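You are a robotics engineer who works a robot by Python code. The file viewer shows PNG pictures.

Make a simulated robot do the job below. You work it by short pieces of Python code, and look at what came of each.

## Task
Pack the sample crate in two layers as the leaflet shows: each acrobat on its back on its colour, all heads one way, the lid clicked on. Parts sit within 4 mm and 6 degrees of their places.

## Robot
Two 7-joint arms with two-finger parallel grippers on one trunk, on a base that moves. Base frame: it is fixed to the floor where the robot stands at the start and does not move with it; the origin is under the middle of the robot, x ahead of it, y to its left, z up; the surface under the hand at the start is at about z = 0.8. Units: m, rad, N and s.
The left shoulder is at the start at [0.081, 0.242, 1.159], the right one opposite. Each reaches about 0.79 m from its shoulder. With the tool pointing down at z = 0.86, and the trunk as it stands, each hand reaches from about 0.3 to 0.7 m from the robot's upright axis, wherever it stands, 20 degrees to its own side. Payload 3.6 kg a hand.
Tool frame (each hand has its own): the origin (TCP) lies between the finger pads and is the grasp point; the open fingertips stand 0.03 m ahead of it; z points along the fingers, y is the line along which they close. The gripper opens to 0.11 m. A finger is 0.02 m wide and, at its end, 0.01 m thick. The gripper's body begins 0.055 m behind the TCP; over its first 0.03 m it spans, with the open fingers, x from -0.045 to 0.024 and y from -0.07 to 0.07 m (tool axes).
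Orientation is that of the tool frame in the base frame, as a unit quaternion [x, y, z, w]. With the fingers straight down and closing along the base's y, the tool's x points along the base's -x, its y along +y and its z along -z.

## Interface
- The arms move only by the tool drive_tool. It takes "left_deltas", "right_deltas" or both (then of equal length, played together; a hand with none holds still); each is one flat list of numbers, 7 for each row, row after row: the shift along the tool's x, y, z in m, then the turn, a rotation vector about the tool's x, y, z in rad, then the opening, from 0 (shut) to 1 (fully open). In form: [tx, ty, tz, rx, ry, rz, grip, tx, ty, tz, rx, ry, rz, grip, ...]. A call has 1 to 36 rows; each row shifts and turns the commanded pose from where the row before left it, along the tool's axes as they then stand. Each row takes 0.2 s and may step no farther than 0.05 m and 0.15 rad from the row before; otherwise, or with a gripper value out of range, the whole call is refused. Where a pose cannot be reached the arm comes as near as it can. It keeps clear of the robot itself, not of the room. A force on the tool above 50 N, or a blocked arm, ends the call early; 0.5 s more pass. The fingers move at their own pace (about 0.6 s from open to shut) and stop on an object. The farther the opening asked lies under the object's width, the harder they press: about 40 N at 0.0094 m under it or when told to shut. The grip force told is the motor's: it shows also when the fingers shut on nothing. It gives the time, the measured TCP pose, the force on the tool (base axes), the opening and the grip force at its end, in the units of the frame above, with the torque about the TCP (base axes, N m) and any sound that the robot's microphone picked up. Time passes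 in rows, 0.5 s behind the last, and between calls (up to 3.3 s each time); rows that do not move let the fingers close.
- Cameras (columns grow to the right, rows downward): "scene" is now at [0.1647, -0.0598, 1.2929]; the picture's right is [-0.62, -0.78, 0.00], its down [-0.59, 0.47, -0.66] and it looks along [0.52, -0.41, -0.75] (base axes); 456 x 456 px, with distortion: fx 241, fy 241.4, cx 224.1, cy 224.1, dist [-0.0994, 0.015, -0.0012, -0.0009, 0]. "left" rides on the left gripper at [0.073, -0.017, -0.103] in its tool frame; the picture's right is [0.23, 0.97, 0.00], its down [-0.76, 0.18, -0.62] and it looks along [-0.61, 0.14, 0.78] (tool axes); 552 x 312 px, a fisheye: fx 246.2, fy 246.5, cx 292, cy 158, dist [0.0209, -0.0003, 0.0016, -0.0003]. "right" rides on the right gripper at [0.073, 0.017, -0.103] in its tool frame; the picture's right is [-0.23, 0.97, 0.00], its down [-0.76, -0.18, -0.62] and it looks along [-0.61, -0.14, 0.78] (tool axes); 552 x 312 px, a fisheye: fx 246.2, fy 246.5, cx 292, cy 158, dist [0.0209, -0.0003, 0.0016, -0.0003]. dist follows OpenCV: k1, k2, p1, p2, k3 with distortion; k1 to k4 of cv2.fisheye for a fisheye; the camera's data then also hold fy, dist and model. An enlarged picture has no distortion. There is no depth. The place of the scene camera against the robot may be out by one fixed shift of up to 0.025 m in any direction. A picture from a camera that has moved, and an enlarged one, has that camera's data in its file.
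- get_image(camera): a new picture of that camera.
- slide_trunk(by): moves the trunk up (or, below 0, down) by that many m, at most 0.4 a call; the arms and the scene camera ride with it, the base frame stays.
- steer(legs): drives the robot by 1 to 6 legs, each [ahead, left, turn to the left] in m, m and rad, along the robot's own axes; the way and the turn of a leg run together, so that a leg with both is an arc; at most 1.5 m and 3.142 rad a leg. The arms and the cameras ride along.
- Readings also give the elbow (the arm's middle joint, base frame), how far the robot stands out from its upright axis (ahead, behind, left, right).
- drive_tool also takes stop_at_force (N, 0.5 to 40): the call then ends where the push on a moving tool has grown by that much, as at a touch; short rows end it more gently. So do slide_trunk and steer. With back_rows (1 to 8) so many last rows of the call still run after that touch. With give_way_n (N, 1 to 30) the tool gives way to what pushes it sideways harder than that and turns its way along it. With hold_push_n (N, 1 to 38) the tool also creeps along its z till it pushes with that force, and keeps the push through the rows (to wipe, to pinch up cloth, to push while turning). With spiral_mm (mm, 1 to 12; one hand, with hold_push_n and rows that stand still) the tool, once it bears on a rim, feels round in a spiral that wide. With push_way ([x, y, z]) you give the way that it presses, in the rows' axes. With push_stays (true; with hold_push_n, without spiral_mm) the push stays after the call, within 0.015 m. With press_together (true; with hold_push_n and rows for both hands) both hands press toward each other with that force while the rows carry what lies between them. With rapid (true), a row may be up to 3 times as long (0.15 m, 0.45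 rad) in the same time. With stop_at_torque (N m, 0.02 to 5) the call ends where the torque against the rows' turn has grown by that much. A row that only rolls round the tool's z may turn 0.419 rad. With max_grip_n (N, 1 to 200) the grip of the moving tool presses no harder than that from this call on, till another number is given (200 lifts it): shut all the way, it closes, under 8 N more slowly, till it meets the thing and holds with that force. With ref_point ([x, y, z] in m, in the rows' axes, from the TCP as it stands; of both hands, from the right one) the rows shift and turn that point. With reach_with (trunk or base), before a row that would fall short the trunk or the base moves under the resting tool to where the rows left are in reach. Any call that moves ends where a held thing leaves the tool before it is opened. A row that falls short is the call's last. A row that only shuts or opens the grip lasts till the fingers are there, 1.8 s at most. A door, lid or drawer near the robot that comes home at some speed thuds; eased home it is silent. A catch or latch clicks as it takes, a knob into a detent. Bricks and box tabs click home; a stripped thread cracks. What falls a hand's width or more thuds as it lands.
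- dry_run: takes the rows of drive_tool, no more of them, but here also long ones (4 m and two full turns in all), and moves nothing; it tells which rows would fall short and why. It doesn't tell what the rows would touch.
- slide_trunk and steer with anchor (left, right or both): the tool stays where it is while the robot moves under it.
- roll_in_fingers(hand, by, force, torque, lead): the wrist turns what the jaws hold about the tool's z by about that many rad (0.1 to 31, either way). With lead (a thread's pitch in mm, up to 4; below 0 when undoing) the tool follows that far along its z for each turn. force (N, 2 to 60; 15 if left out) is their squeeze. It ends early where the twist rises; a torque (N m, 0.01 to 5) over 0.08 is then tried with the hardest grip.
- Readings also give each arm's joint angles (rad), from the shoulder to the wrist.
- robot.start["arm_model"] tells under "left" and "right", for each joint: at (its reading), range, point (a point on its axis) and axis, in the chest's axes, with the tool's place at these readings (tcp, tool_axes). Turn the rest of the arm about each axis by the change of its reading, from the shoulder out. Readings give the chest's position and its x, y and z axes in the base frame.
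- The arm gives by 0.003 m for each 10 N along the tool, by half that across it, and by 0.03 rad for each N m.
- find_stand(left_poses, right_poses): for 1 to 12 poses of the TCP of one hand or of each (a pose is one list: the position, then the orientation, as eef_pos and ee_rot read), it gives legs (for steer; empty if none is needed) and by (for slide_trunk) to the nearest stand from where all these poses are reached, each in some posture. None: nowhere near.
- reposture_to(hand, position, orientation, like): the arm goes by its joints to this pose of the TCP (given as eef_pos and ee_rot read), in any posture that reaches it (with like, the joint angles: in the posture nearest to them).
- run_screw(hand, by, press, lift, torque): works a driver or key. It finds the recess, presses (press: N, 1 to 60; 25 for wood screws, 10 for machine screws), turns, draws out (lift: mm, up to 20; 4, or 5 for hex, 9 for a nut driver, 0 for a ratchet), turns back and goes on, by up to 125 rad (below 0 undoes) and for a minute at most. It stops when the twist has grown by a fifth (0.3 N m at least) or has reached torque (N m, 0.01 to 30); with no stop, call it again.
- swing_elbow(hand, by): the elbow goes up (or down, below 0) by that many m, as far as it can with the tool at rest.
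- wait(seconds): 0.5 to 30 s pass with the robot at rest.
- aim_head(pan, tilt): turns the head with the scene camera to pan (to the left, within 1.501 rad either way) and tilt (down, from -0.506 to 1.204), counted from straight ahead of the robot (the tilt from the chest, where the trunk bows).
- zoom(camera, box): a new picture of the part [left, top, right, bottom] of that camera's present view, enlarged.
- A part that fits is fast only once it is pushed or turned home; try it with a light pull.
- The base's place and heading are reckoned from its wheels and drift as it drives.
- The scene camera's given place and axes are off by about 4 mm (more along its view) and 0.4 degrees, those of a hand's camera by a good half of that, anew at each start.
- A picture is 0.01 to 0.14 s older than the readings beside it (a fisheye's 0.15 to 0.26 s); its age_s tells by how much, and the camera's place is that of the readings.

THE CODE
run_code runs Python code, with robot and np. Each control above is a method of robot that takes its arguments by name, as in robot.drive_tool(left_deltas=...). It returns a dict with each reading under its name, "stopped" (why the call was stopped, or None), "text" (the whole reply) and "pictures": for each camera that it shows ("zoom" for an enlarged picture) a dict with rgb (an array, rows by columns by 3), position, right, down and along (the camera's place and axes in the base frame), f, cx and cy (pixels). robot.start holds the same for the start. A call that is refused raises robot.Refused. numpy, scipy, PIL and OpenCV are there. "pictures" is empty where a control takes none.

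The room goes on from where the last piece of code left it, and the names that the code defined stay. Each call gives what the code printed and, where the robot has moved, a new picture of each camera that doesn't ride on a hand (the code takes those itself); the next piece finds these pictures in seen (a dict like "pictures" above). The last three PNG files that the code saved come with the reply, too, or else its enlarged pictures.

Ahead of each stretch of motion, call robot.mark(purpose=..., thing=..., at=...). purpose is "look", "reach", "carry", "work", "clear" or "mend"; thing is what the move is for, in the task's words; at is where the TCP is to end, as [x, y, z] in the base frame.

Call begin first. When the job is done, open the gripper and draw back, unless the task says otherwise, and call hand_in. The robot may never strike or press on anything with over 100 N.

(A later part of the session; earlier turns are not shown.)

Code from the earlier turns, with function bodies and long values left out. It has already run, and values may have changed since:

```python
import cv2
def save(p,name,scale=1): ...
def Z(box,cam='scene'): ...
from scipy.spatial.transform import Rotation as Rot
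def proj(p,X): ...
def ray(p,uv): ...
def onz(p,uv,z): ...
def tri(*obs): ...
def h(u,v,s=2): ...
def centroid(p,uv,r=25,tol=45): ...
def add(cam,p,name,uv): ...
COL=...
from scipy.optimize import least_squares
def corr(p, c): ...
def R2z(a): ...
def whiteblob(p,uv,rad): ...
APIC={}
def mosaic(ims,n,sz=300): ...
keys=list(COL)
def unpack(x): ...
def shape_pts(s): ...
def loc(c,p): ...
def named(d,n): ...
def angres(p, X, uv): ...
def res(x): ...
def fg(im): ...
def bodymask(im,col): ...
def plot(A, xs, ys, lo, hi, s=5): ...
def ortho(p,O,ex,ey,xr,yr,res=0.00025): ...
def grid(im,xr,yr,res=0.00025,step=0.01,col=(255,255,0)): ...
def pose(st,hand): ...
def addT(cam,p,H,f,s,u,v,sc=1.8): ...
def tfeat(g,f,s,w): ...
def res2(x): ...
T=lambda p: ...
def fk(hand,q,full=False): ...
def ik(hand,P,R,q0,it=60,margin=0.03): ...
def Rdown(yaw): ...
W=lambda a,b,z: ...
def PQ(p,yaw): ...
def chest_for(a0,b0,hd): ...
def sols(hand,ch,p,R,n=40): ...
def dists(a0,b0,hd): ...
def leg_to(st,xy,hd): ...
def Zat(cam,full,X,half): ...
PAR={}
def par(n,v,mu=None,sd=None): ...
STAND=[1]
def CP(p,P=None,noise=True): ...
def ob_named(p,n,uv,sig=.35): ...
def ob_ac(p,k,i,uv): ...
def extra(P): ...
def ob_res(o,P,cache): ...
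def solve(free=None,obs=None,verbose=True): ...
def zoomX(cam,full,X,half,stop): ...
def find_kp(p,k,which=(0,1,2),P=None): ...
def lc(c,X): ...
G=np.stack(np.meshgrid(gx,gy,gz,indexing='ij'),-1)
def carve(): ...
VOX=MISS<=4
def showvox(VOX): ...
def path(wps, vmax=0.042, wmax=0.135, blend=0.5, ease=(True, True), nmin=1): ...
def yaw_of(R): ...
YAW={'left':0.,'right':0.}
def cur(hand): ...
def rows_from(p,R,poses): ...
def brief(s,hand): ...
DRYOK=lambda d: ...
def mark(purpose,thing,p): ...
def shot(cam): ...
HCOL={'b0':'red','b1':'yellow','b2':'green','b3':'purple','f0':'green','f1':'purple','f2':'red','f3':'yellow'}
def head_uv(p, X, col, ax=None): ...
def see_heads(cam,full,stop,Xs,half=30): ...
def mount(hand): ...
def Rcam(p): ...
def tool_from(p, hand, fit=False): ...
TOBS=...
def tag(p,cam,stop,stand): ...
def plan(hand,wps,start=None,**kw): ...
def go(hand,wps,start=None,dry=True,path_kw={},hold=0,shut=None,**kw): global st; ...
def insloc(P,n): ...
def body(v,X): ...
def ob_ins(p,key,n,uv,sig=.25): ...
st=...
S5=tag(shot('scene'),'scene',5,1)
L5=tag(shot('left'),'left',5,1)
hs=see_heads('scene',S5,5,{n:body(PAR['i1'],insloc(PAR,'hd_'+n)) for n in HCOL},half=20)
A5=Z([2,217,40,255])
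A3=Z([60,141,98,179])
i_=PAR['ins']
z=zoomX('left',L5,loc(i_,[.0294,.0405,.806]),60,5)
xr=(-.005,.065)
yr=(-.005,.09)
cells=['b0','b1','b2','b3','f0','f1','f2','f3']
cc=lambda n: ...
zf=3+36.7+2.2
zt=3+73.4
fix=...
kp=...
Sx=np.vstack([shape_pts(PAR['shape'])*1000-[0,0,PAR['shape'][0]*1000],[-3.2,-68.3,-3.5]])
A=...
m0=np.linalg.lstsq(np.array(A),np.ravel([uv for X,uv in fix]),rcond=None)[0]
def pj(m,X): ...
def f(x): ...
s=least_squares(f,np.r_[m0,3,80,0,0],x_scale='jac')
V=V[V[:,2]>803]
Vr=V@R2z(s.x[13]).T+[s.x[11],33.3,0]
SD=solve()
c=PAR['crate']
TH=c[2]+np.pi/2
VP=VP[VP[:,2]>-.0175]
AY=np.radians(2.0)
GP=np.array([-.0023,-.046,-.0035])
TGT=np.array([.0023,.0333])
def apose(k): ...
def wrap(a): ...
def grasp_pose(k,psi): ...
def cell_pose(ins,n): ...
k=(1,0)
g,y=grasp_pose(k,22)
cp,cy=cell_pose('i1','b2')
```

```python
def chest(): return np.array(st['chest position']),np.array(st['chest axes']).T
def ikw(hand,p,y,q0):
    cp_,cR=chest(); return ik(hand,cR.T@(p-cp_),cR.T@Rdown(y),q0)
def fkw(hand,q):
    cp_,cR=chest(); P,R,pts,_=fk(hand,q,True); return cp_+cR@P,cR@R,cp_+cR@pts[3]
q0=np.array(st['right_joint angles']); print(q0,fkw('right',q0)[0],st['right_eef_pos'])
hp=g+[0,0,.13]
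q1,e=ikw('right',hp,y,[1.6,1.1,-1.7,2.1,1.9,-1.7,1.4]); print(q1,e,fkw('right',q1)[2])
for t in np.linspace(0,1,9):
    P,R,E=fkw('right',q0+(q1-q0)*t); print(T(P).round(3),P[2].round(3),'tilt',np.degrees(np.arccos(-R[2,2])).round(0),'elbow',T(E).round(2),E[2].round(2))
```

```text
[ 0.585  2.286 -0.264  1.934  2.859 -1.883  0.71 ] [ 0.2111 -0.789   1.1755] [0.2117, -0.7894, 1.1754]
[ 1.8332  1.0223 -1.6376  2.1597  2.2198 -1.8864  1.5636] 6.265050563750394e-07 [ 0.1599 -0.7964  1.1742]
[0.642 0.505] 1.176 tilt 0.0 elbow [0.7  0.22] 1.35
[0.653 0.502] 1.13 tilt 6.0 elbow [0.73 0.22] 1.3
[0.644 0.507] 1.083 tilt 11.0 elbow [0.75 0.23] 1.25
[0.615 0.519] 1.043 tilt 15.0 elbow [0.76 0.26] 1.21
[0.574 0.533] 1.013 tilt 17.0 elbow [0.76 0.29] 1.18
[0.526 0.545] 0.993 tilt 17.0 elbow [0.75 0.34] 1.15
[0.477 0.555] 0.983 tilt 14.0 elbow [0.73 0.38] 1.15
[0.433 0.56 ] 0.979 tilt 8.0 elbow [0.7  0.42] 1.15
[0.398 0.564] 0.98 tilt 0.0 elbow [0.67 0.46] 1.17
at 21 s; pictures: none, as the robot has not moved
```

```python
mark('reach','green acrobat',g)
hp=g+[0,0,.115]; q1,e=ikw('right',hp,y,q1)
st=robot.reposture_to(hand='right',position=[float(v) for v in hp],orientation=[float(v) for v in Rot.from_matrix(Rdown(y)).as_quat()],like=[float(v) for v in q1]); YAW['right']=y; brief(st,'right')
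NS=[10]
def newshot(cam):
    NS[0]+=1; return tag(shot(cam),cam,NS[0],STAND[0]),NS[0]
R6,s6=newshot('right')
for j in [(1,0),(1,1),(2,0),(2,1)]:
    p=zoomX('right',R6,loc(PAR[j],[0,-.03,.82]),45,s6); kp=find_kp(p,j); print(j,list(kp))
    for i,uv in kp.items(): ob_ac(p,j,i,uv)
go('right',[(g+[0,0,.036],y,.31,.7)])
R7,s7=newshot('right'); save(R7,'R7.png',2)
p7=zoomX('right',R7,loc(PAR[k],[0,-.035,.82]),65,s7); save(p7,'p7.png',2)
```

```text
t=23.6 right pos [ 0.3609 -0.5879  0.965 ] yaw -3.32 tilt [ 0.11 -0.12] F [-0.2, 0.2, -1.6] Tq [-0.07, 0.01, 0.0] w 0.1104 gf 0.0 q [1.805, 1.019, -1.649, 2.164, 2.168, -1.855, 1.559] elbow [0.1621, -0.7973, 1.166] stopped None
(1, 0) [0, 1, 2]
(1, 1) [0, 1, 2]
(2, 0) [0, 1, 2]
(2, 1) [1]
t=25.5 right pos [ 0.3603 -0.5888  0.8872] yaw -3.32 tilt [-0.34  0.24] F [0.0, 0.1, 0.1] Tq [0.01, -0.02, -0.02] w 0.034 gf 0.1 q [1.599, 1.005, -1.679, 2.121, 1.908, -1.702, 1.478] elbow [0.1622, -0.7943, 1.1254] stopped None
   > right joints allow a turn about the tool's z of: [1.571, -4.538]
   err mm [-0.8 -0.4  0.7]
at 26 s; pictures: scene, R7.png, p7.png
```

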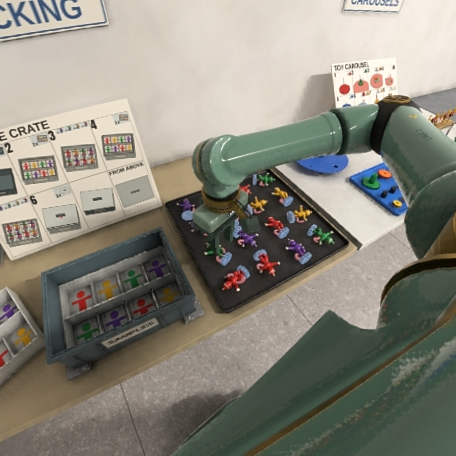

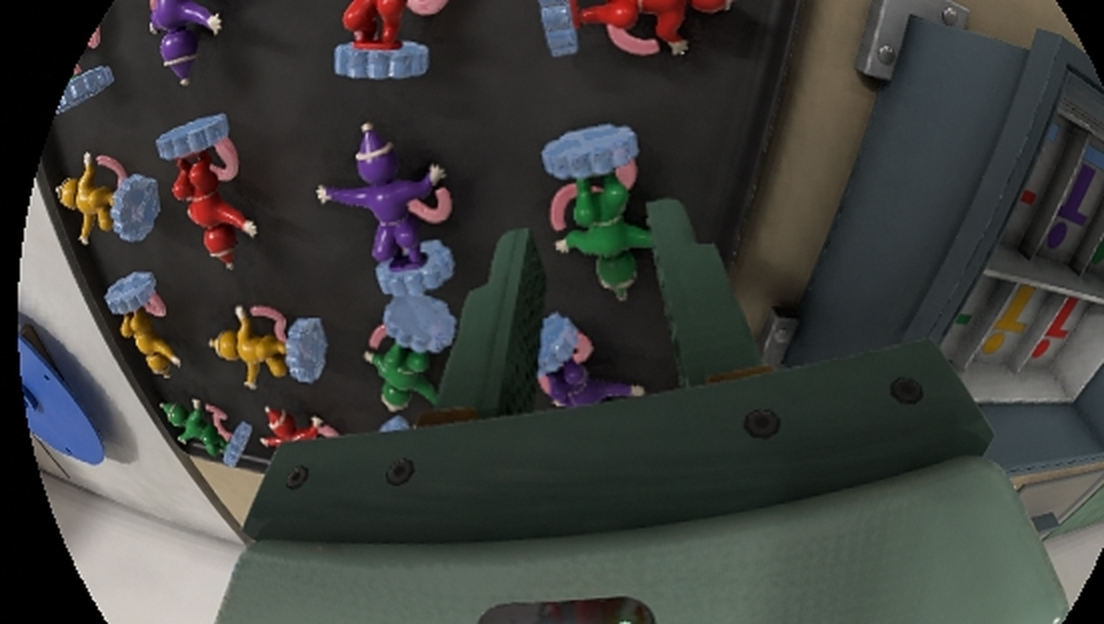

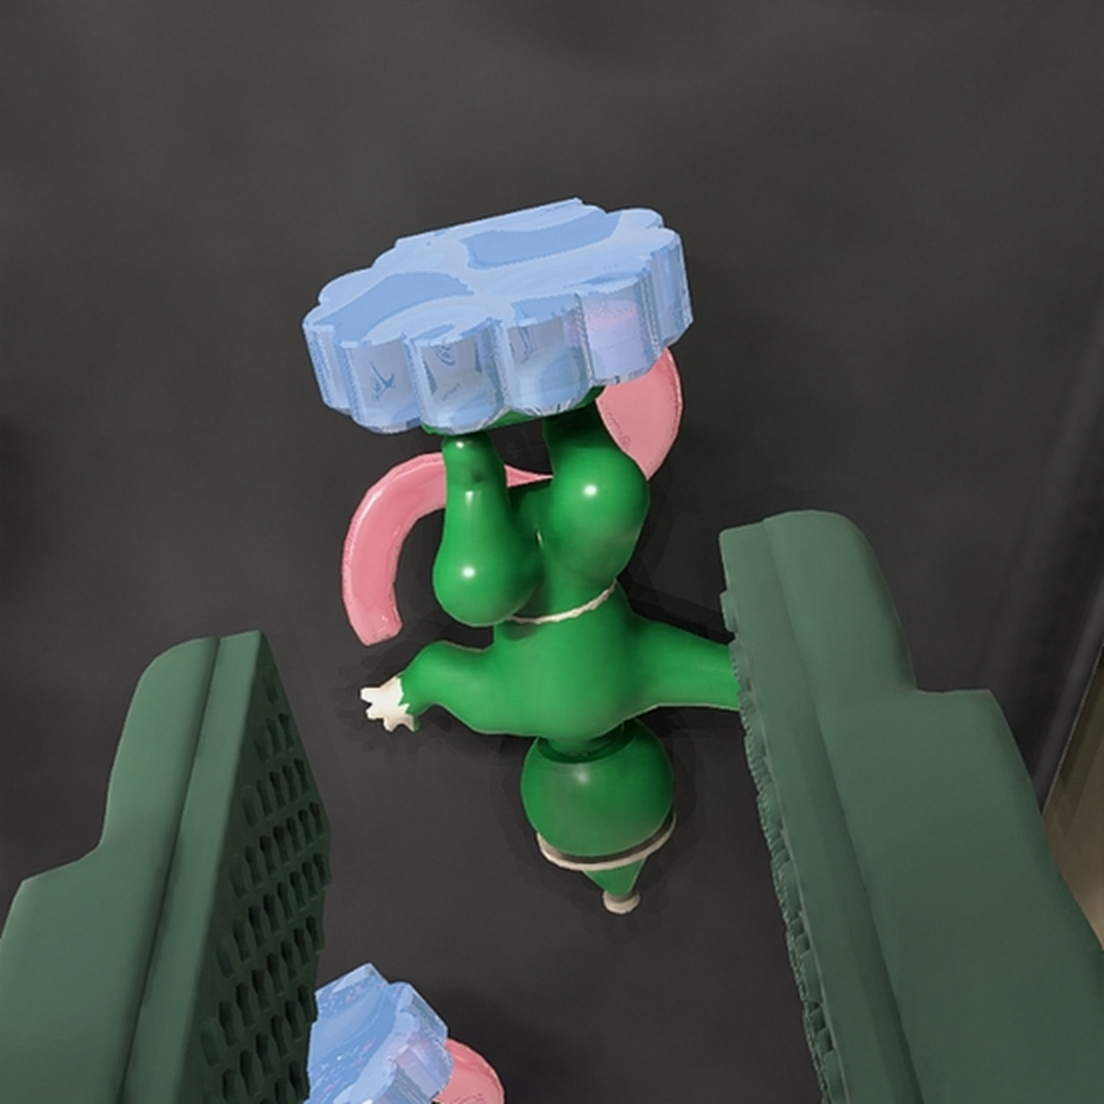

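```python
def whiteblob(p,uv,rad):
    im=p['rgb'].astype(float); mn=im.min(2); mx=im.max(2)
    yy,xx=np.mgrid[:im.shape[0],:im.shape[1]]; uv=np.array(uv,float)
    wm=(mn>80)&(mx-mn<.33*mx)&(im[...,0]>=im[...,1])&(im[...,1]>=im[...,2]-2)
    for it in range(3):
        m=wm&((xx-uv[0])**2+(yy-uv[1])**2<rad*rad)
        if m.sum()<4: return None,0
        uv=np.array([xx[m].mean(),yy[m].mean()])
    return uv,m.sum()
def find_kp(p,k,which=(0,1,2),P=None):
    P=P or PAR; q=CP(p); out={}
    for i in which:
        X=loc(P[k],shape_pts(P['shape'])[i]); pxmm=p['f']/((X-q['position'])@q['along'])/1000; u0=proj(q,X); n=p['rgb'].shape[0]
        if not(3*pxmm<u0.min() and u0.max()<n-3*pxmm): continue
        uv,a=whiteblob(p,u0,[2.2,3.8,3.8][i]*pxmm)
        if uv is not None and a/pxmm**2>[3.5,12,12][i] and np.linalg.norm(uv-u0)<2.6*pxmm: out[i]=uv
    return out
APIC[k,'r7']=p7; kp=find_kp(p7,k); print(kp)
for i,uv in kp.items(): ob_ac(p7,k,i,uv)
for j,hf in [((1,1),50),((1,2),42),((2,2),36)]:
    p=zoomX('right',R7,loc(PAR[j],[0,-.035,.82]),hf,s7); kp=find_kp(p,j); print(j,list(kp)); APIC[j,'r7']=p
    for i,uv in kp.items(): ob_ac(p,j,i,uv)
H7=tool_from(p7,'right')+(.034,)
TOBS+= [('right',p7,H7,'tf',-1,np.array(h(261,631))),('right',p7,H7,'tf',1,np.array(h(721,531)))]
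SD=solve()
for n in ['right','gf','shape','crate',k,p7['stop']]: print(n,PAR[n],SD[n])
print(extra(PAR)[-4:]*.3)
a=PAR[k]; q=CP(p7)
def on_plane(q,uv,P0,nrm): d=ray(q,uv); return q['position']+d*((P0-q['position'])@nrm)/(d@nrm)
for uv in [(398,240),(579,198)]: print(lc(a,on_plane(q,h(*uv),loc(a,[-.003,-.0683,0]),R2z(a[2]-AY)[:,1]))-[0,0,PAR['shape'][0]])
tp,tR=tool_from(p7,'right',True); g,y=grasp_pose(k,22); print(tp,g,np.degrees(yaw_of(tR)-y),np.degrees(tR[:2,2]))
```

```text
{0: array([308.9902, 451.902 ]), 2: array([192.1982, 352.3787])}
(1, 1) [0, 1, 2]
(1, 2) [0, 1]
(2, 2) [0, 1, 2]
rms 0.56 outliers [(('right', 4), 'cr_scrR', [0.1, 1.5]), (('scene', 5), ((2, 1), 0), [-0.7, -1.3])]
right [ 0.0043  0.0002  0.0001 -0.0033 -0.0009 -0.0001] [0.0014 0.0012 0.001  0.0002 0.0005 0.0008]
gf [ 0.0098  0.001   0.0299  0.0234 -0.0646  0.046   0.0252] [0.0001 0.0002 0.0007 0.0005 0.0009 0.0005 0.0003]
shape [ 0.8242 -0.0257  0.8286  0.0183 -0.026   0.8178] [0.0011 0.0001 0.0011 0.0001 0.0001 0.0011]
crate [ 0.4496 -0.3715 -1.9762  0.2611  0.1872  0.89  ] [0.0005 0.0004 0.0013 0.0005 0.0004 0.001 ]
(1, 0) [ 0.4072 -0.5916  4.6901] [0.0005 0.0005 0.0072]
('right', 12) [ 0.0004  0.0004  0.0003  0.0003 -0.0002  0.0004] [0.0016 0.0015 0.0014 0.0005 0.0004 0.0005]
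[-0.0955 -0.0984  0.0187 -0.0019]
[ 0.0048 -0.0686 -0.0154]
[-0.0124 -0.068  -0.0147]
[ 0.3609 -0.5909  0.8879] [ 0.3613 -0.5882  0.8507] -0.04757433226697863 [-0.4825  0.2063]
at 26 s; pictures: 231_zoom.png, 232_zoom.png, 233_zoom.png
```

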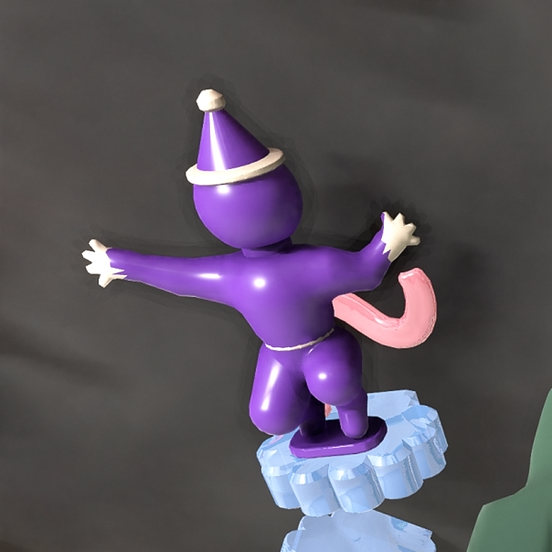

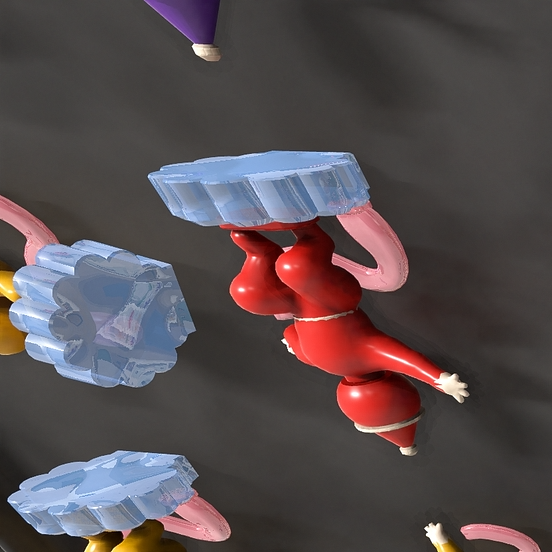

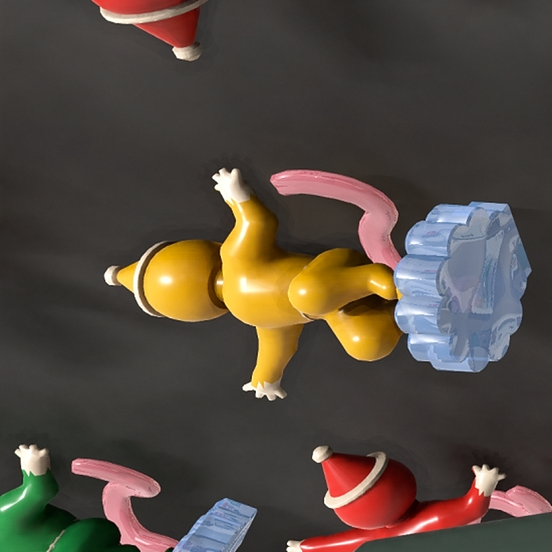

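```python
mark('reach','green acrobat',g)
go('right',[(g+[0,0,.02],y,.31,.4),(g,y,.29,.35)],start=(tp,tR),shut=0,max_grip_n=15,hold=1)
R8,s8=newshot('right'); tp,tR=tool_from(R8,'right'); print(tp,np.degrees(yaw_of(tR)-y),np.degrees(tR[:2,2]))
HBOX=[215,45,385,215]
p8=tag(Z(HBOX,'right'),'right',s8,1); save(p8,'p8.png',2)
S8,ss8=newshot('scene'); save(zoomX('scene',S8,g-[0,0,.02],25,ss8),'s8.png',2)
```

```text
t=28.4 right pos [ 0.3623 -0.5864  0.8511] yaw -2.98 tilt [ 0.11 -0.12] F [-0.8, 0.8, 0.8] Tq [-0.01, 0.01, 0.01] w 0.0196 gf 11.8 q [1.506, 0.977, -1.691, 2.08, 1.778, -1.627, 1.449] elbow [0.1673, -0.7892, 1.1083] stopped None
   > right joints allow a turn about the tool's z of: [1.571, -4.538]
   err mm [1.  1.8 0.4]
[ 0.3625 -0.587   0.8501] 0.32529842546349463 [ 0.1701 -0.1205]
at 28 s; pictures: scene, p8.png, s8.png
```

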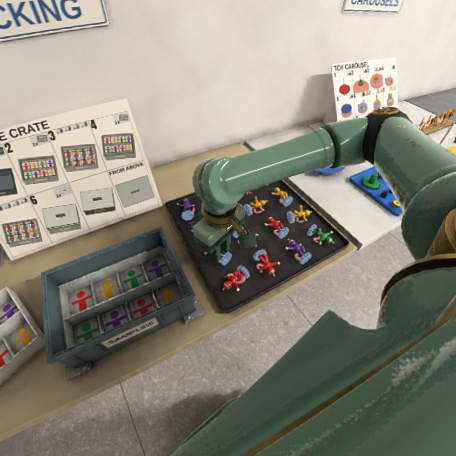

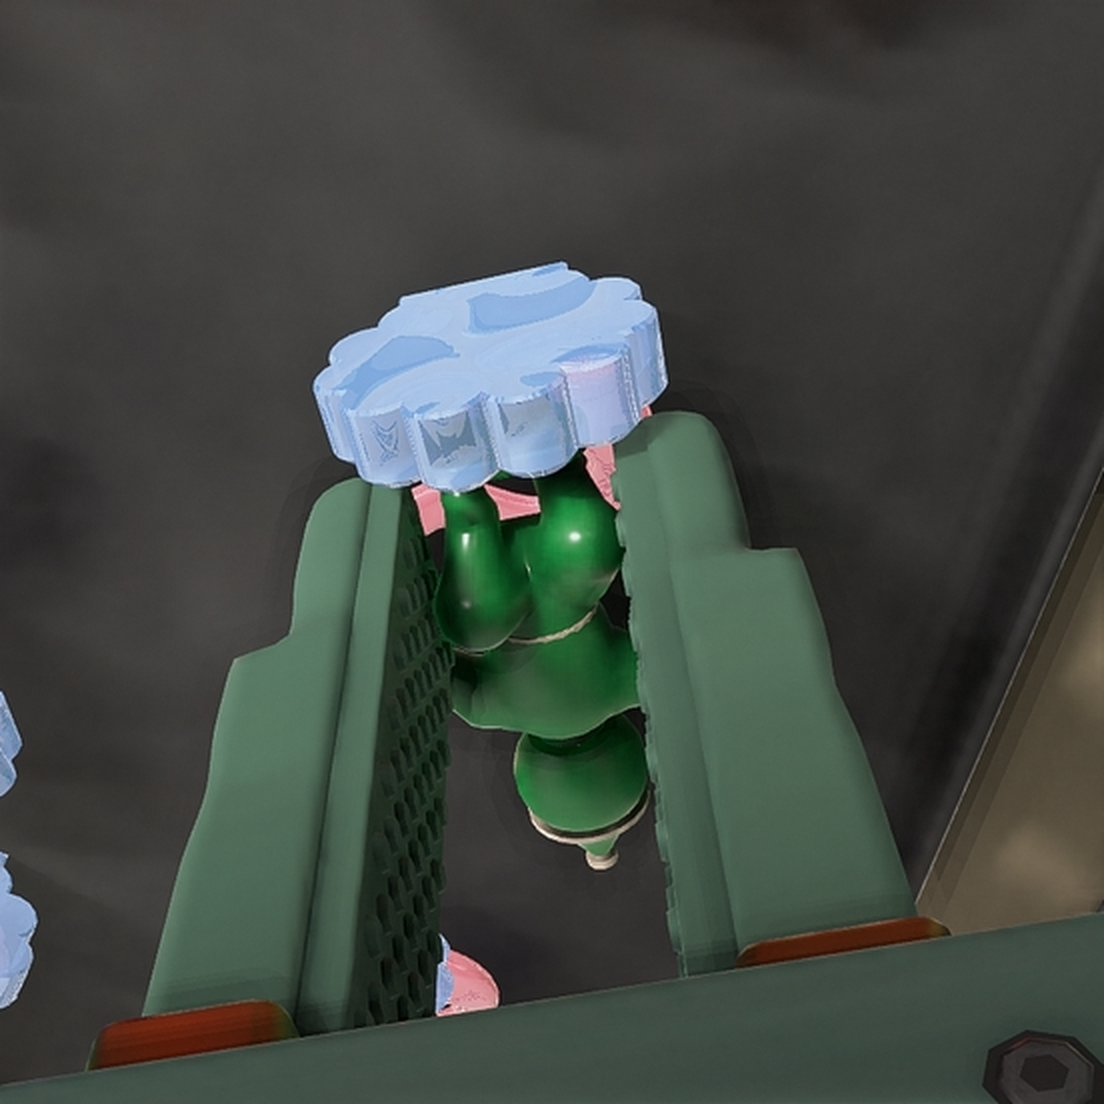

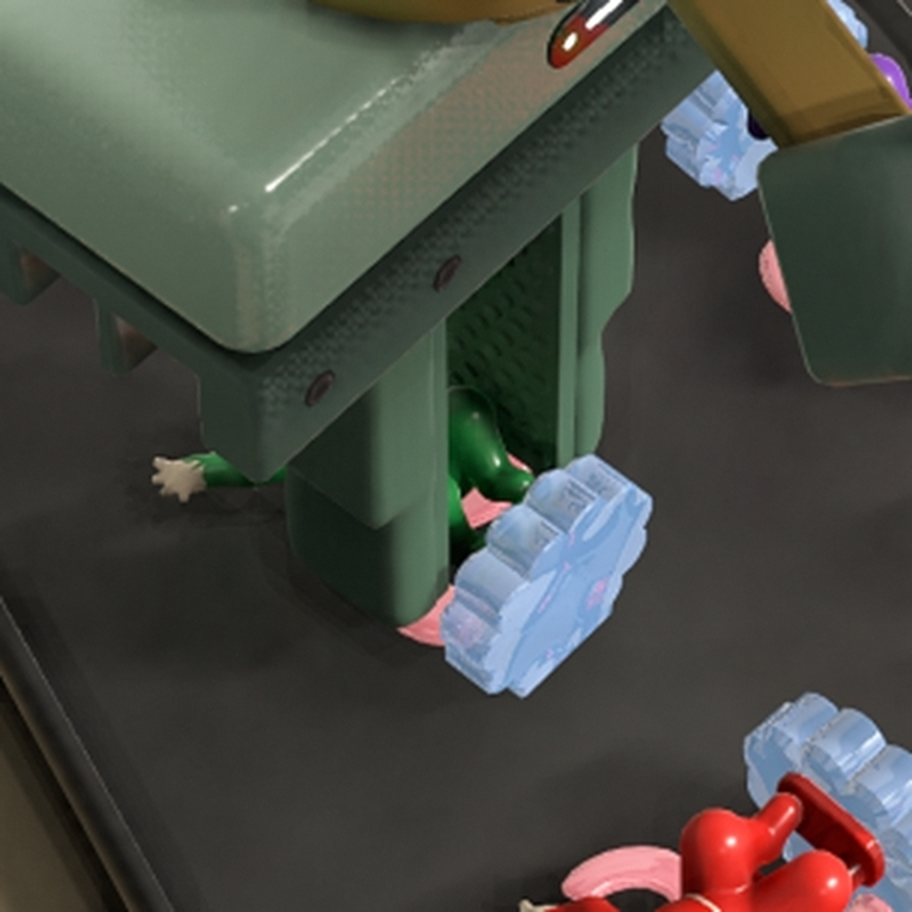

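```python
xr=(-.025,.019); zr=(-.022,.018); ims=[]
s8z=zoomX('scene',S8,g-[0,0,.02],20,ss8)
for kk,p in [(k,p7),(k,p8),(k,s8z),((2,1),APIC[(2,1),'scene1']),((3,0),APIC[(3,0),'scene1']),((2,2),APIC[(2,2),'r7']),((3,0),APIC[(3,0),'scene']),((2,2),APIC[(2,2),'scene'])]:
    a=PAR[kk]; O=loc(a,[0,-.0684,PAR['shape'][0]]); Rr=R2z(a[2]-AY)
    ims.append(grid(ortho(CP(p),O,Rr[:,0],[0,0,1],xr,zr,.0001),xr,zr,.0001,.005))
save(np.vstack([np.hstack(ims[:4]),np.hstack(ims[4:])]),'face.png')
```

```text
at 28 s; pictures: face.png
```

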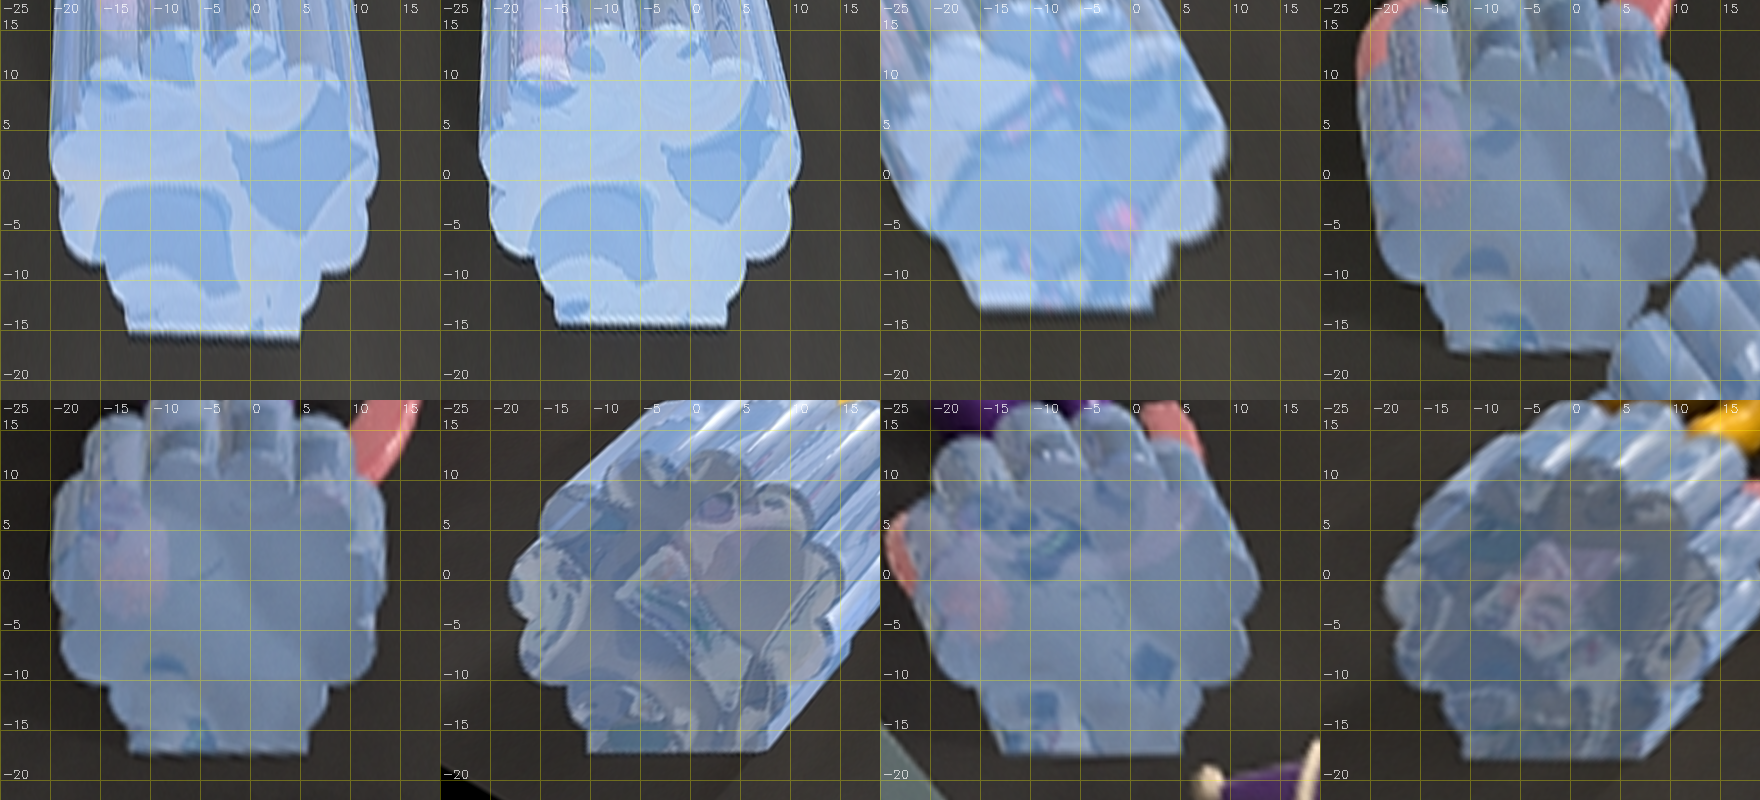

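```python
from scipy.ndimage import distance_transform_edt as edt, map_coordinates
from scipy.spatial import cKDTree
NPH=260; PHI=np.linspace(-np.pi,np.pi,NPH,endpoint=False); TT=np.linspace(0,1,14)
def base_pts(b):
    # b: cx, cz, y outer, thickness, R0, A, flat, axis yaw, pitch (mm, rad)
    r=b[4]+b[5]*np.abs(np.sin(6.5*PHI))**.8; x=r*np.sin(PHI); z=np.maximum(r*np.cos(PHI),-b[6])
    P=np.stack([np.tile(x,(len(TT),1)),np.tile(TT[:,None]*b[3],(1,NPH)),np.tile(z,(len(TT),1))],-1)
    return (P@(R2z(-b[7])@Rot.from_rotvec([b[8],0,0]).as_matrix()).T+[b[0],b[2],b[1]])/1000
BP=np.array([-3,-3.3,-67.8,7.5,14.8,2,13.9,AY,0.])
def bluemask(im):
    f=cv2.GaussianBlur(im,(0,0),.7).astype(float); R_,G_,B_=f[...,0],f[...,1],f[...,2]
    m=((B_>R_+9)&(B_>G_+8)&(G_>.78*R_)&(G_>.55*B_)&(B_>85)).astype(np.uint8)
    cs,_=cv2.findContours(cv2.morphologyEx(m,cv2.MORPH_OPEN,np.ones((3,3))),cv2.RETR_EXTERNAL,cv2.CHAIN_APPROX_NONE); o=np.zeros_like(m); cv2.drawContours(o,cs,-1,1,-1); return o>0
def sdf(m): return cv2.GaussianBlur(np.where(m,.5-edt(m),edt(~m)-.5),(0,0),.8)
def contour_idx(q,Xw,n):
    uv=proj(q,Xw); S=3; m=np.zeros((n*S,n*S),np.uint8); U=np.round((uv+.5)*S-.5).astype(np.int32)
    for t in range(len(TT)): cv2.fillPoly(m,[U[t]],1)
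    for j in range(NPH): cv2.fillConvexPoly(m,np.array([U[0,j],U[0,(j+1)%NPH],U[-1,(j+1)%NPH],U[-1,j]]),1)
    cs,_=cv2.findContours(m,cv2.RETR_EXTERNAL,cv2.CHAIN_APPROX_NONE)
    if not cs: return np.zeros(0,int)
    C=max(cs,key=len)[:,0]; C=C[::max(1,len(C)//140)]; C=C[(C>6).all(1)&(C<n*S-7).all(1)]
    d,i=cKDTree(U.reshape(-1,2)).query(C); return np.unique(i[d<2.5])
def samp(D,uv): return map_coordinates(D,[uv[:,1],uv[:,0]],order=1,mode='nearest')
views=[(kk,p) for (kk,cam),p in APIC.items() if cam in('right1','right','r7','scene1','left1') and kk not in[(2,0),(3,0),(2,1),(1,1),(3,1)]]
for kk,p in views: p['bD']=sdf(bluemask(p['rgb']))
for it in range(3):
    dat=[]
    for kk,p in views:
        q=CP(p); P,R=apose(kk); Xw=base_pts(BP)@R.T+P; idx=contour_idx(q,Xw,p['rgb'].shape[0]); sc=((P-q['position'])@q['along'])/q['f']*1000
        dat.append((q,P,R,idx,p['bD'],sc))
    def f(b):
        X=base_pts(b).reshape(-1,3); return np.concatenate([samp(D,proj(q,X[idx]@R.T+P))*sc for q,P,R,idx,D,sc in dat])
    s=least_squares(f,BP,x_scale=[1]*7+[.03,.03],loss='cauchy',f_scale=.3,diff_step=None); BP=s.x; print(BP,np.median(np.abs(s.fun)))
BX=base_pts(BP)
KPL=shape_pts(PAR['shape'])-[0,0,PAR['shape'][0]]
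def dpose(P,R,x):
    Rn=R@Rot.from_rotvec(x[3:]).as_matrix(); C=np.array([-.0023,-.046,.004]); return P+R@(C+x[:3])-Rn@C,Rn
def kp_at(p,q,P,R,which):
    out={}
    for i in which:
        X=P+R@KPL[i]; pxmm=p['f']/((X-q['position'])@q['along'])/1000; u0=proj(q,X); n=p['rgb'].shape[0]
        if not(3*pxmm<u0.min() and u0.max()<n-3*pxmm): continue
        uv,a=whiteblob(p,u0,[2.1,3.8,3.8][i]*pxmm)
        if uv is not None and a/pxmm**2>[2.5,12,12][i] and np.linalg.norm(uv-u0)<2.8*pxmm: out[i]=uv
    return out
def fit_pose(pics,P,R,which=(0,1,2),sd=[.002]*3+[.05]*3,kps=None,usebase=True):
    x=np.zeros(6); sd=np.array(sd); Ds=[sdf(bluemask(p['rgb'])) for p in pics]; qs=[CP(p) for p in pics]
    for it,fs in enumerate([1.2,.6,.3,.25]):
        Pn,Rn=dpose(P,R,x); dat=[]
        for j,(p,q,D) in enumerate(zip(pics,qs,Ds)):
            idx=contour_idx(q,BX@Rn.T+Pn,p['rgb'].shape[0]) if usebase else np.zeros(0,int); sc=((Pn-q['position'])@q['along'])/q['f']*1000
            dat.append((q,BX.reshape(-1,3)[idx],D,sc,kps[j] if kps else kp_at(p,q,Pn,Rn,which)))
        def f(x):
            Pn,Rn=dpose(P,R,x); r=[]
            for q,X,D,sc,kp in dat:
                e=samp(D,proj(q,X@Rn.T+Pn))*sc/fs; r.append(np.sign(e)*np.sqrt(np.log1p(e*e))*.45)
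                for i,uv in kp.items(): r.append(angres(q,Pn+Rn@KPL[i],uv)/(.35 if i==0 else .6))
            return np.concatenate(r+[x/sd])
        x=least_squares(f,x,x_scale=[.001]*3+[.03]*3).x
    Pn,Rn=dpose(P,R,x); ims=[]; good=[]
    for p,(q,X,D,sc,kp) in zip(pics,dat):
        im=p['rgb'].copy(); uv=proj(q,X@Rn.T+Pn); good.append(round(float((np.abs(samp(D,uv))*sc<.35).mean()),2) if len(uv) else 0)
        for u in uv: cv2.circle(im,tuple(np.round(u).astype(int).tolist()),1,(255,255,0),-1)
        for i in range(3): cv2.circle(im,tuple(np.round(proj(q,Pn+Rn@KPL[i])).astype(int).tolist()),4,(255,0,255),1)
        for u in kp.values(): cv2.circle(im,tuple(np.round(u).astype(int).tolist()),2,(0,0,255),-1)
        ims.append(im)
    return Pn,Rn,np.r_[x[:3]*1000,np.degrees(x[3:])],good,ims
P,R=apose(k); r7=fit_pose([p7],P,R); r8=fit_pose([p8],P,R); print(r7[2:4],r8[2:4]); save(np.hstack(r7[4]+r8[4]),'fit.png',1.6)
```

```text
[ -3.0479  -4.1458 -67.4629   7.8017  15.8457   0.8147  14.5656   0.0428   0.0006] 0.2616647937739388
[ -3.0525  -4.1332 -67.4361   7.7539  16.1451   0.4902  14.6343   0.0434   0.0007] 0.26316753030371126
[ -3.0599  -4.1039 -67.4216   7.7176  16.2812   0.3294  14.6792   0.0435   0.0004] 0.263484541936721
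(array([-0.0083, -0.2509,  0.6406,  0.158 ,  0.7534, -0.087 ]), [0.55]) (array([-1.4918,  0.904 , -0.9769,  0.2955,  0.8653, -0.239 ]), [0.57])
at 28 s; pictures: fit.png
```

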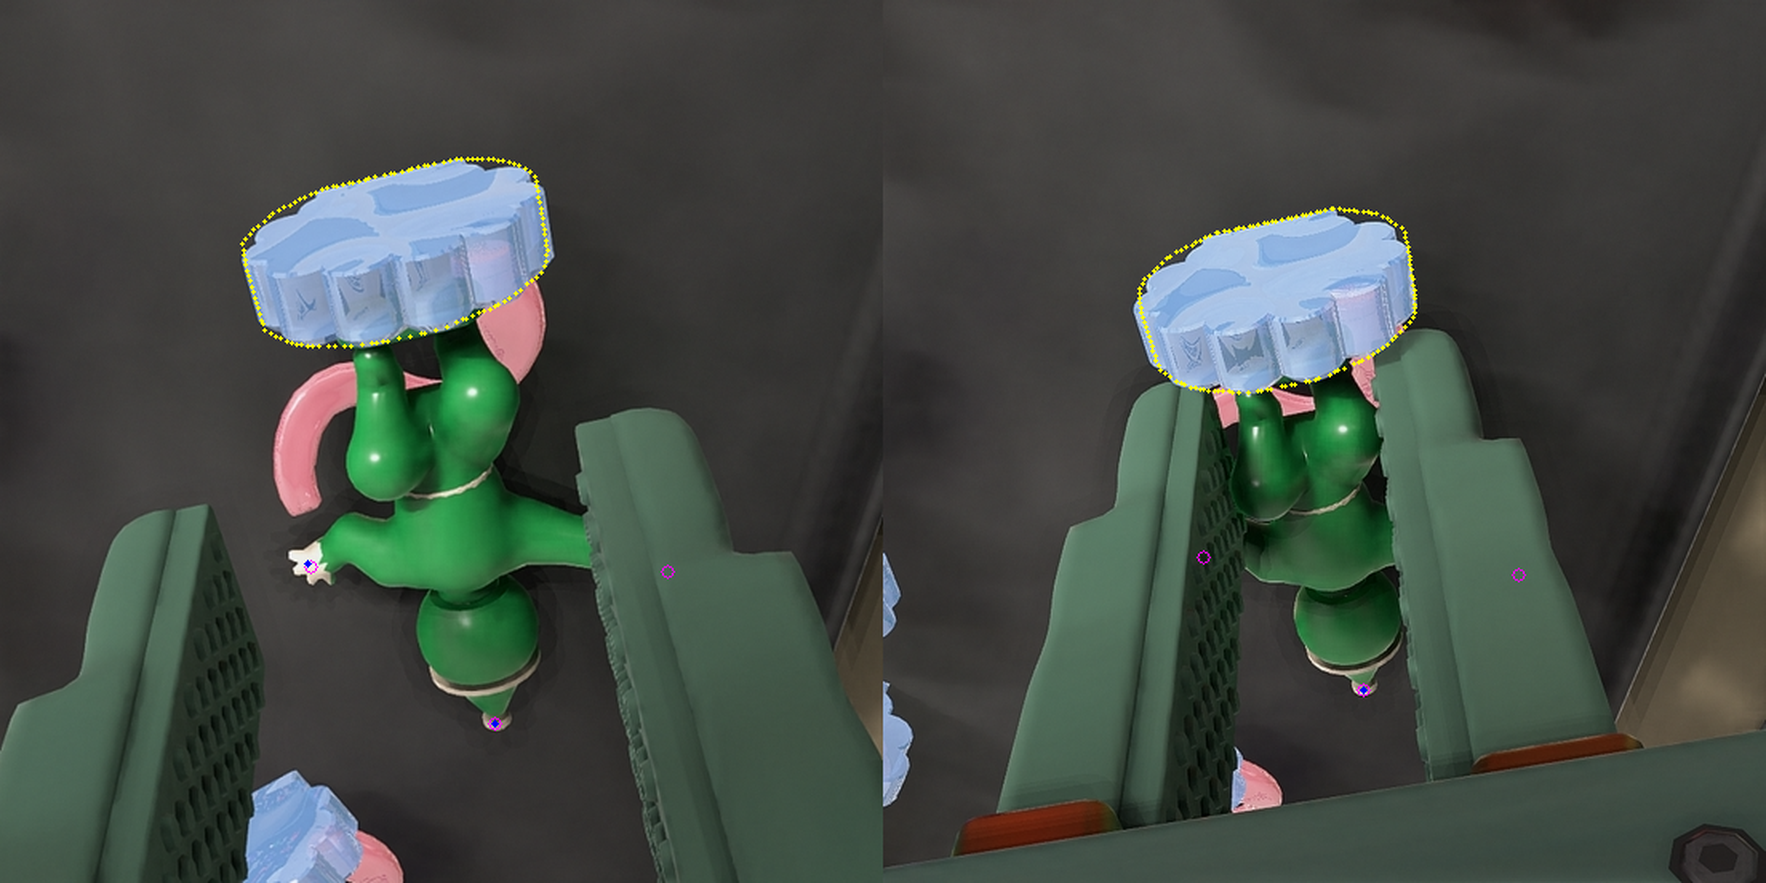

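```python
HP=np.array([(0,11),(1.8,12.6),(4,13),(6,12.1),(7.3,9.5),(10,9.6),(12,8.3),(13,6.2),(12.8,4.3),(15,3),(16.4,.5),(16.3,-2),(14.7,-3.7),(15.6,-6),(15,-8.5),(13,-10),(10.5,-10.4),(10.3,-12.5),(8.8,-14.8),(8.8,-17.2),(0,-17.2)])
NH=len(HP)
def base_pts(b):
    H_=b[5:].reshape(-1,2); poly=np.vstack([H_,(H_*[-1,1])[-2:0:-1]]); n=len(poly)
    t=np.arange(NPH)*n/NPH; x=np.interp(t,np.arange(n+1),np.r_[poly[:,0],poly[0,0]]); z=np.interp(t,np.arange(n+1),np.r_[poly[:,1],poly[0,1]])
    P=np.stack([np.tile(x,(len(TT),1)),np.tile(TT[:,None]*b[2],(1,NPH)),np.tile(z,(len(TT),1))],-1)
    return (P@(R2z(-b[3])@Rot.from_rotvec([b[4],0,0]).as_matrix()).T+[b[0],b[1],0])/1000
NPH=280; BP0=np.r_[-3.05,-67.5,7.7,.043,0,HP.ravel()]; BP=BP0.copy(); sdb=np.r_[1,1,1,.03,.03,np.ones(2*NH)*.4]
for it in range(3):
    dat=[]
    for kk,p in views:
        q=CP(p); P,R=apose(kk); Xw=base_pts(BP)@R.T+P; idx=contour_idx(q,Xw,p['rgb'].shape[0]); sc=((P-q['position'])@q['along'])/q['f']*1000
        dat.append((q,P,R,idx,p['bD'],sc))
    def f(b):
        X=base_pts(b).reshape(-1,3); return np.concatenate([samp(D,proj(q,X[idx]@R.T+P))*sc for q,P,R,idx,D,sc in dat]+[(b-BP0)/sdb*.3])
    s=least_squares(f,BP,x_scale=sdb,loss='cauchy',f_scale=.3,max_nfev=15); BP=s.x; print(BP[:5],np.median(np.abs(s.fun)))
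print(BP[5:].reshape(-1,2).T.round(1)); BX=base_pts(BP)
P,R=apose(k); r7=fit_pose([p7],P,R); r8=fit_pose([p8],P,R); print(r7[2:4],r8[2:4]); save(np.hstack(r7[4]+r8[4]),'fit.png',1.6)
def inhand(p,Pn,Rn):
    tp,tR=tool_from(p,'right',True); return tR.T@(Pn-tp),tR.T@Rn
IH=inhand(p8,*r8[:2]); print(IH[0],IH[1]@GP+IH[0])
```

```text
[ -3.1024 -67.6264   8.2271   0.0431   0.0022] 0.16385808733411963
[ -3.0927 -67.6371   8.2419   0.0424   0.0027] 0.163147936992408
[ -3.0977 -67.632    8.2354   0.0434   0.0022] 0.16502323976465075
[[ -0.    4.    4.4   5.8   7.1  11.9  12.2  13.2  14.2  14.5  16.8  16.4  16.3  15.3  15.5  14.2  15.1  15.4   5.9   9.5   3.9]
 [  9.6  11.6  11.2  10.9   9.    7.1   7.3   6.    2.    2.6  -0.9  -4.    0.5  -9.3 -10.3 -10.1 -10.   -9.  -18.4 -18.5 -18.3]]
(array([-0.2689, -0.1613,  0.2421,  0.3446, -0.2594, -0.3315]), [0.9]) (array([-1.3878,  0.9593, -0.9623, -0.0332, -0.5592, -0.0641]), [0.89])
[-0.0457 -0.0009  0.027 ] [0.0003 0.     0.0303]
at 28 s; pictures: fit.png
```

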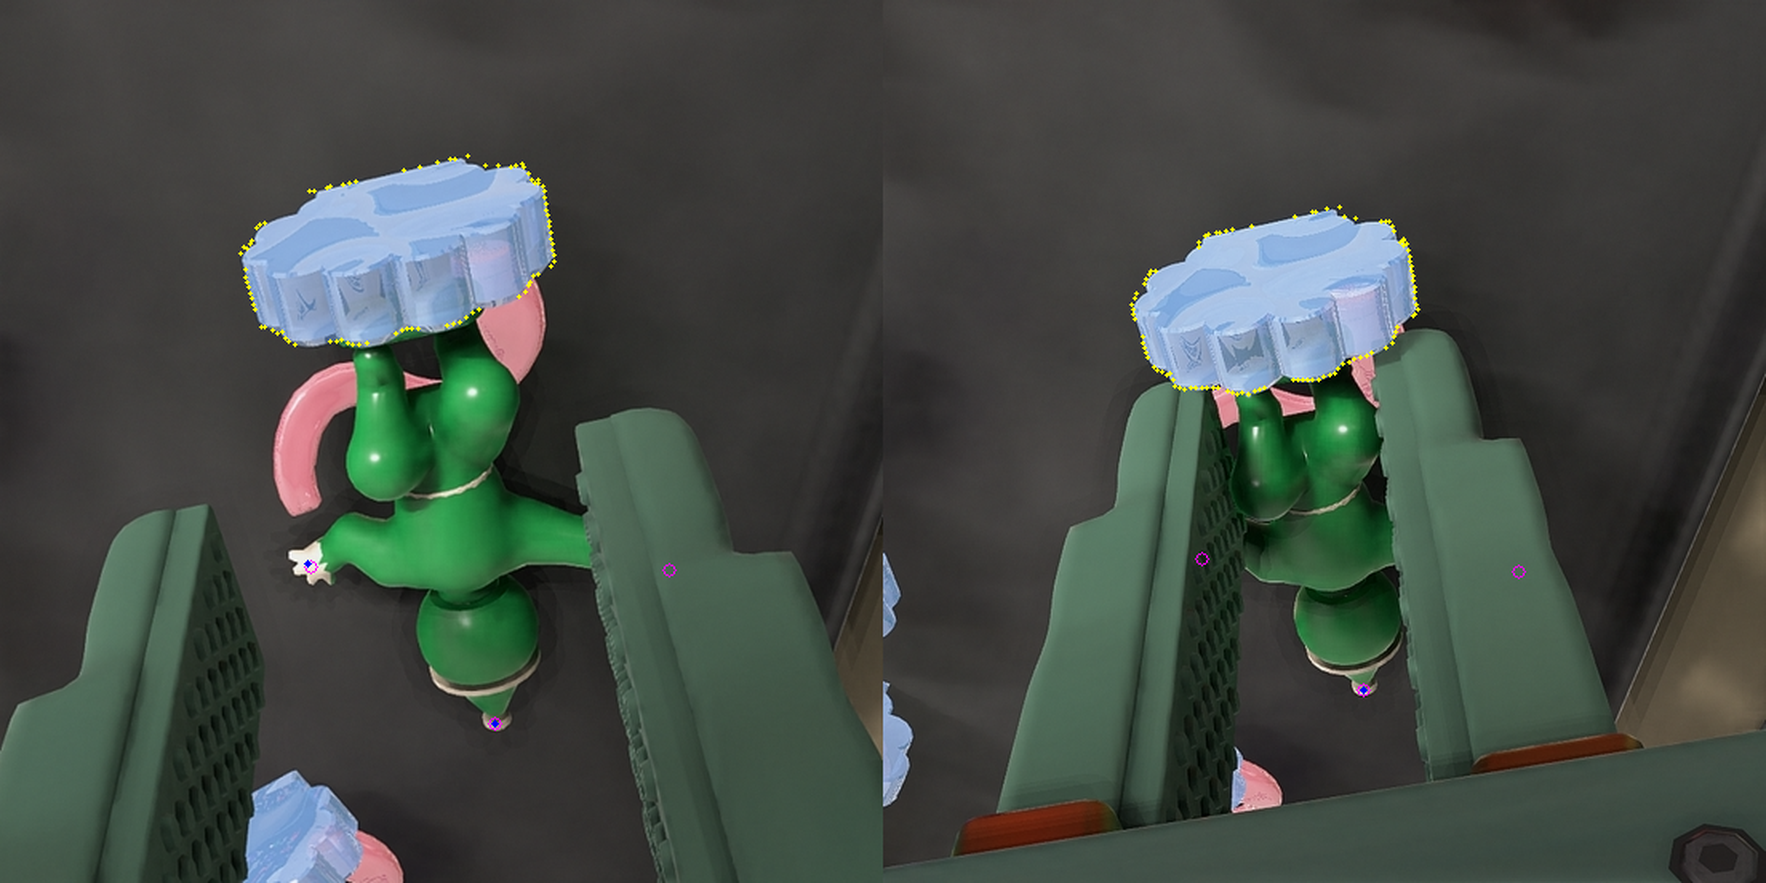

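```python
def mk(b): return np.r_[b[:5],(HP*[b[6],b[7]]+[0,b[5]]).ravel()]
b=np.r_[BP[:5],-.5,1,1]
for it in range(3):
    dat=[]
    for kk,p in views:
        q=CP(p); P,R=apose(kk); idx=contour_idx(q,base_pts(mk(b))@R.T+P,p['rgb'].shape[0]); dat.append((q,P,R,idx,p['bD'],((P-q['position'])@q['along'])/q['f']*1000))
    def f(b):
        X=base_pts(mk(b)).reshape(-1,3); return np.concatenate([samp(D,proj(q,X[idx]@R.T+P))*sc for q,P,R,idx,D,sc in dat])
    s=least_squares(f,b,x_scale=[1,1,1,.03,.03,1,.05,.05],loss='cauchy',f_scale=.3); b=s.x
print(b,np.median(np.abs(s.fun))); BP=mk(b); BX=base_pts(BP); HZ=-BX[...,2].min(); print('hat tip over floor',HZ)
AY=np.radians(2.2)
P,R=apose(k); r8=fit_pose([p8],P,R); print(r8[2:4]); IH=inhand(p8,*r8[:2]); print(IH[1]@GP+IH[0])
def place_pose(ins,n,IH,psi,cell=None,dz=0):
    # upright tool pose that puts the held acrobat at its place
    cp,cy=cell or cell_pose(ins,n)
    ay=(Rdown(0)@IH[1]); ya=np.arctan2(ay[1,0]-ay[0,1],ay[0,0]+ay[1,1]); y=cy+AY-ya; y+=2*np.pi*np.round((TH+np.radians(psi)-y)/(2*np.pi))
    Rt=Rdown(y); C=np.array([-.0023,-.046,0]); want=cp+R2z(cy)@np.r_[TGT,0]+R2z(cy+AY)@C
    t=want-Rt@(IH[0]+IH[1]@C)
    low=(np.array([[-.012,-.0676,-HZ],[.006,-.0676,-HZ],[-.003,-.06,-HZ],[-.003,-.040,-HZ]])@IH[1].T+IH[0])@Rt.T
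    t[2]=cp[2]-low[:,2].min()+dz; return t,y
pp,py=place_pose('i1','b2',IH,0); print(pp,np.degrees(py-TH))
tp,tR=tool_from(p8,'right'); y=yaw_of(tR)
mark('carry','green acrobat',pp)
ZT=.962
go('right',[(tp+[0,0,.025],y,0,.6),(np.r_[tp[:2],ZT],y,0),(np.r_[pp[:2],ZT],py,0),(pp+[0,0,.04],py,0,.6)],start=(tp,tR))
R9,s9=newshot('right'); save(R9,'R9.png',2); p9=tag(Z(HBOX,'right'),'right',s9,1); save(p9,'p9.png',2)
```

```text
[ -3.1086 -67.5576   8.089    0.043    0.0045  -1.4568   1.0352   1.0126] 0.19048993955553267
hat tip over floor 0.01887362605838244
(array([-1.2862,  1.1918, -1.4512,  0.1108, -0.4654, -0.0198]), [0.91])
[ 0.0001 -0.      0.0308]
[ 0.4617 -0.4099  0.8557] 0.5410475910171307
t=31.3 right pos [ 0.4603 -0.4101  0.8977] yaw -22.96 tilt [0.38 0.16] F [-0.3, -0.2, 0.3] Tq [-0.02, 0.01, 0.02] w 0.0196 gf 11.2 q [1.695, 0.342, -1.73, 1.702, 2.004, -1.676, 2.044] elbow [0.3135, -0.6554, 1.1387] stopped None
   > right joints allow a turn about the tool's z of: [1.571, -5.411]
   err mm [-1.4 -0.2  2. ]
at 31 s; pictures: scene, R9.png, p9.png
```

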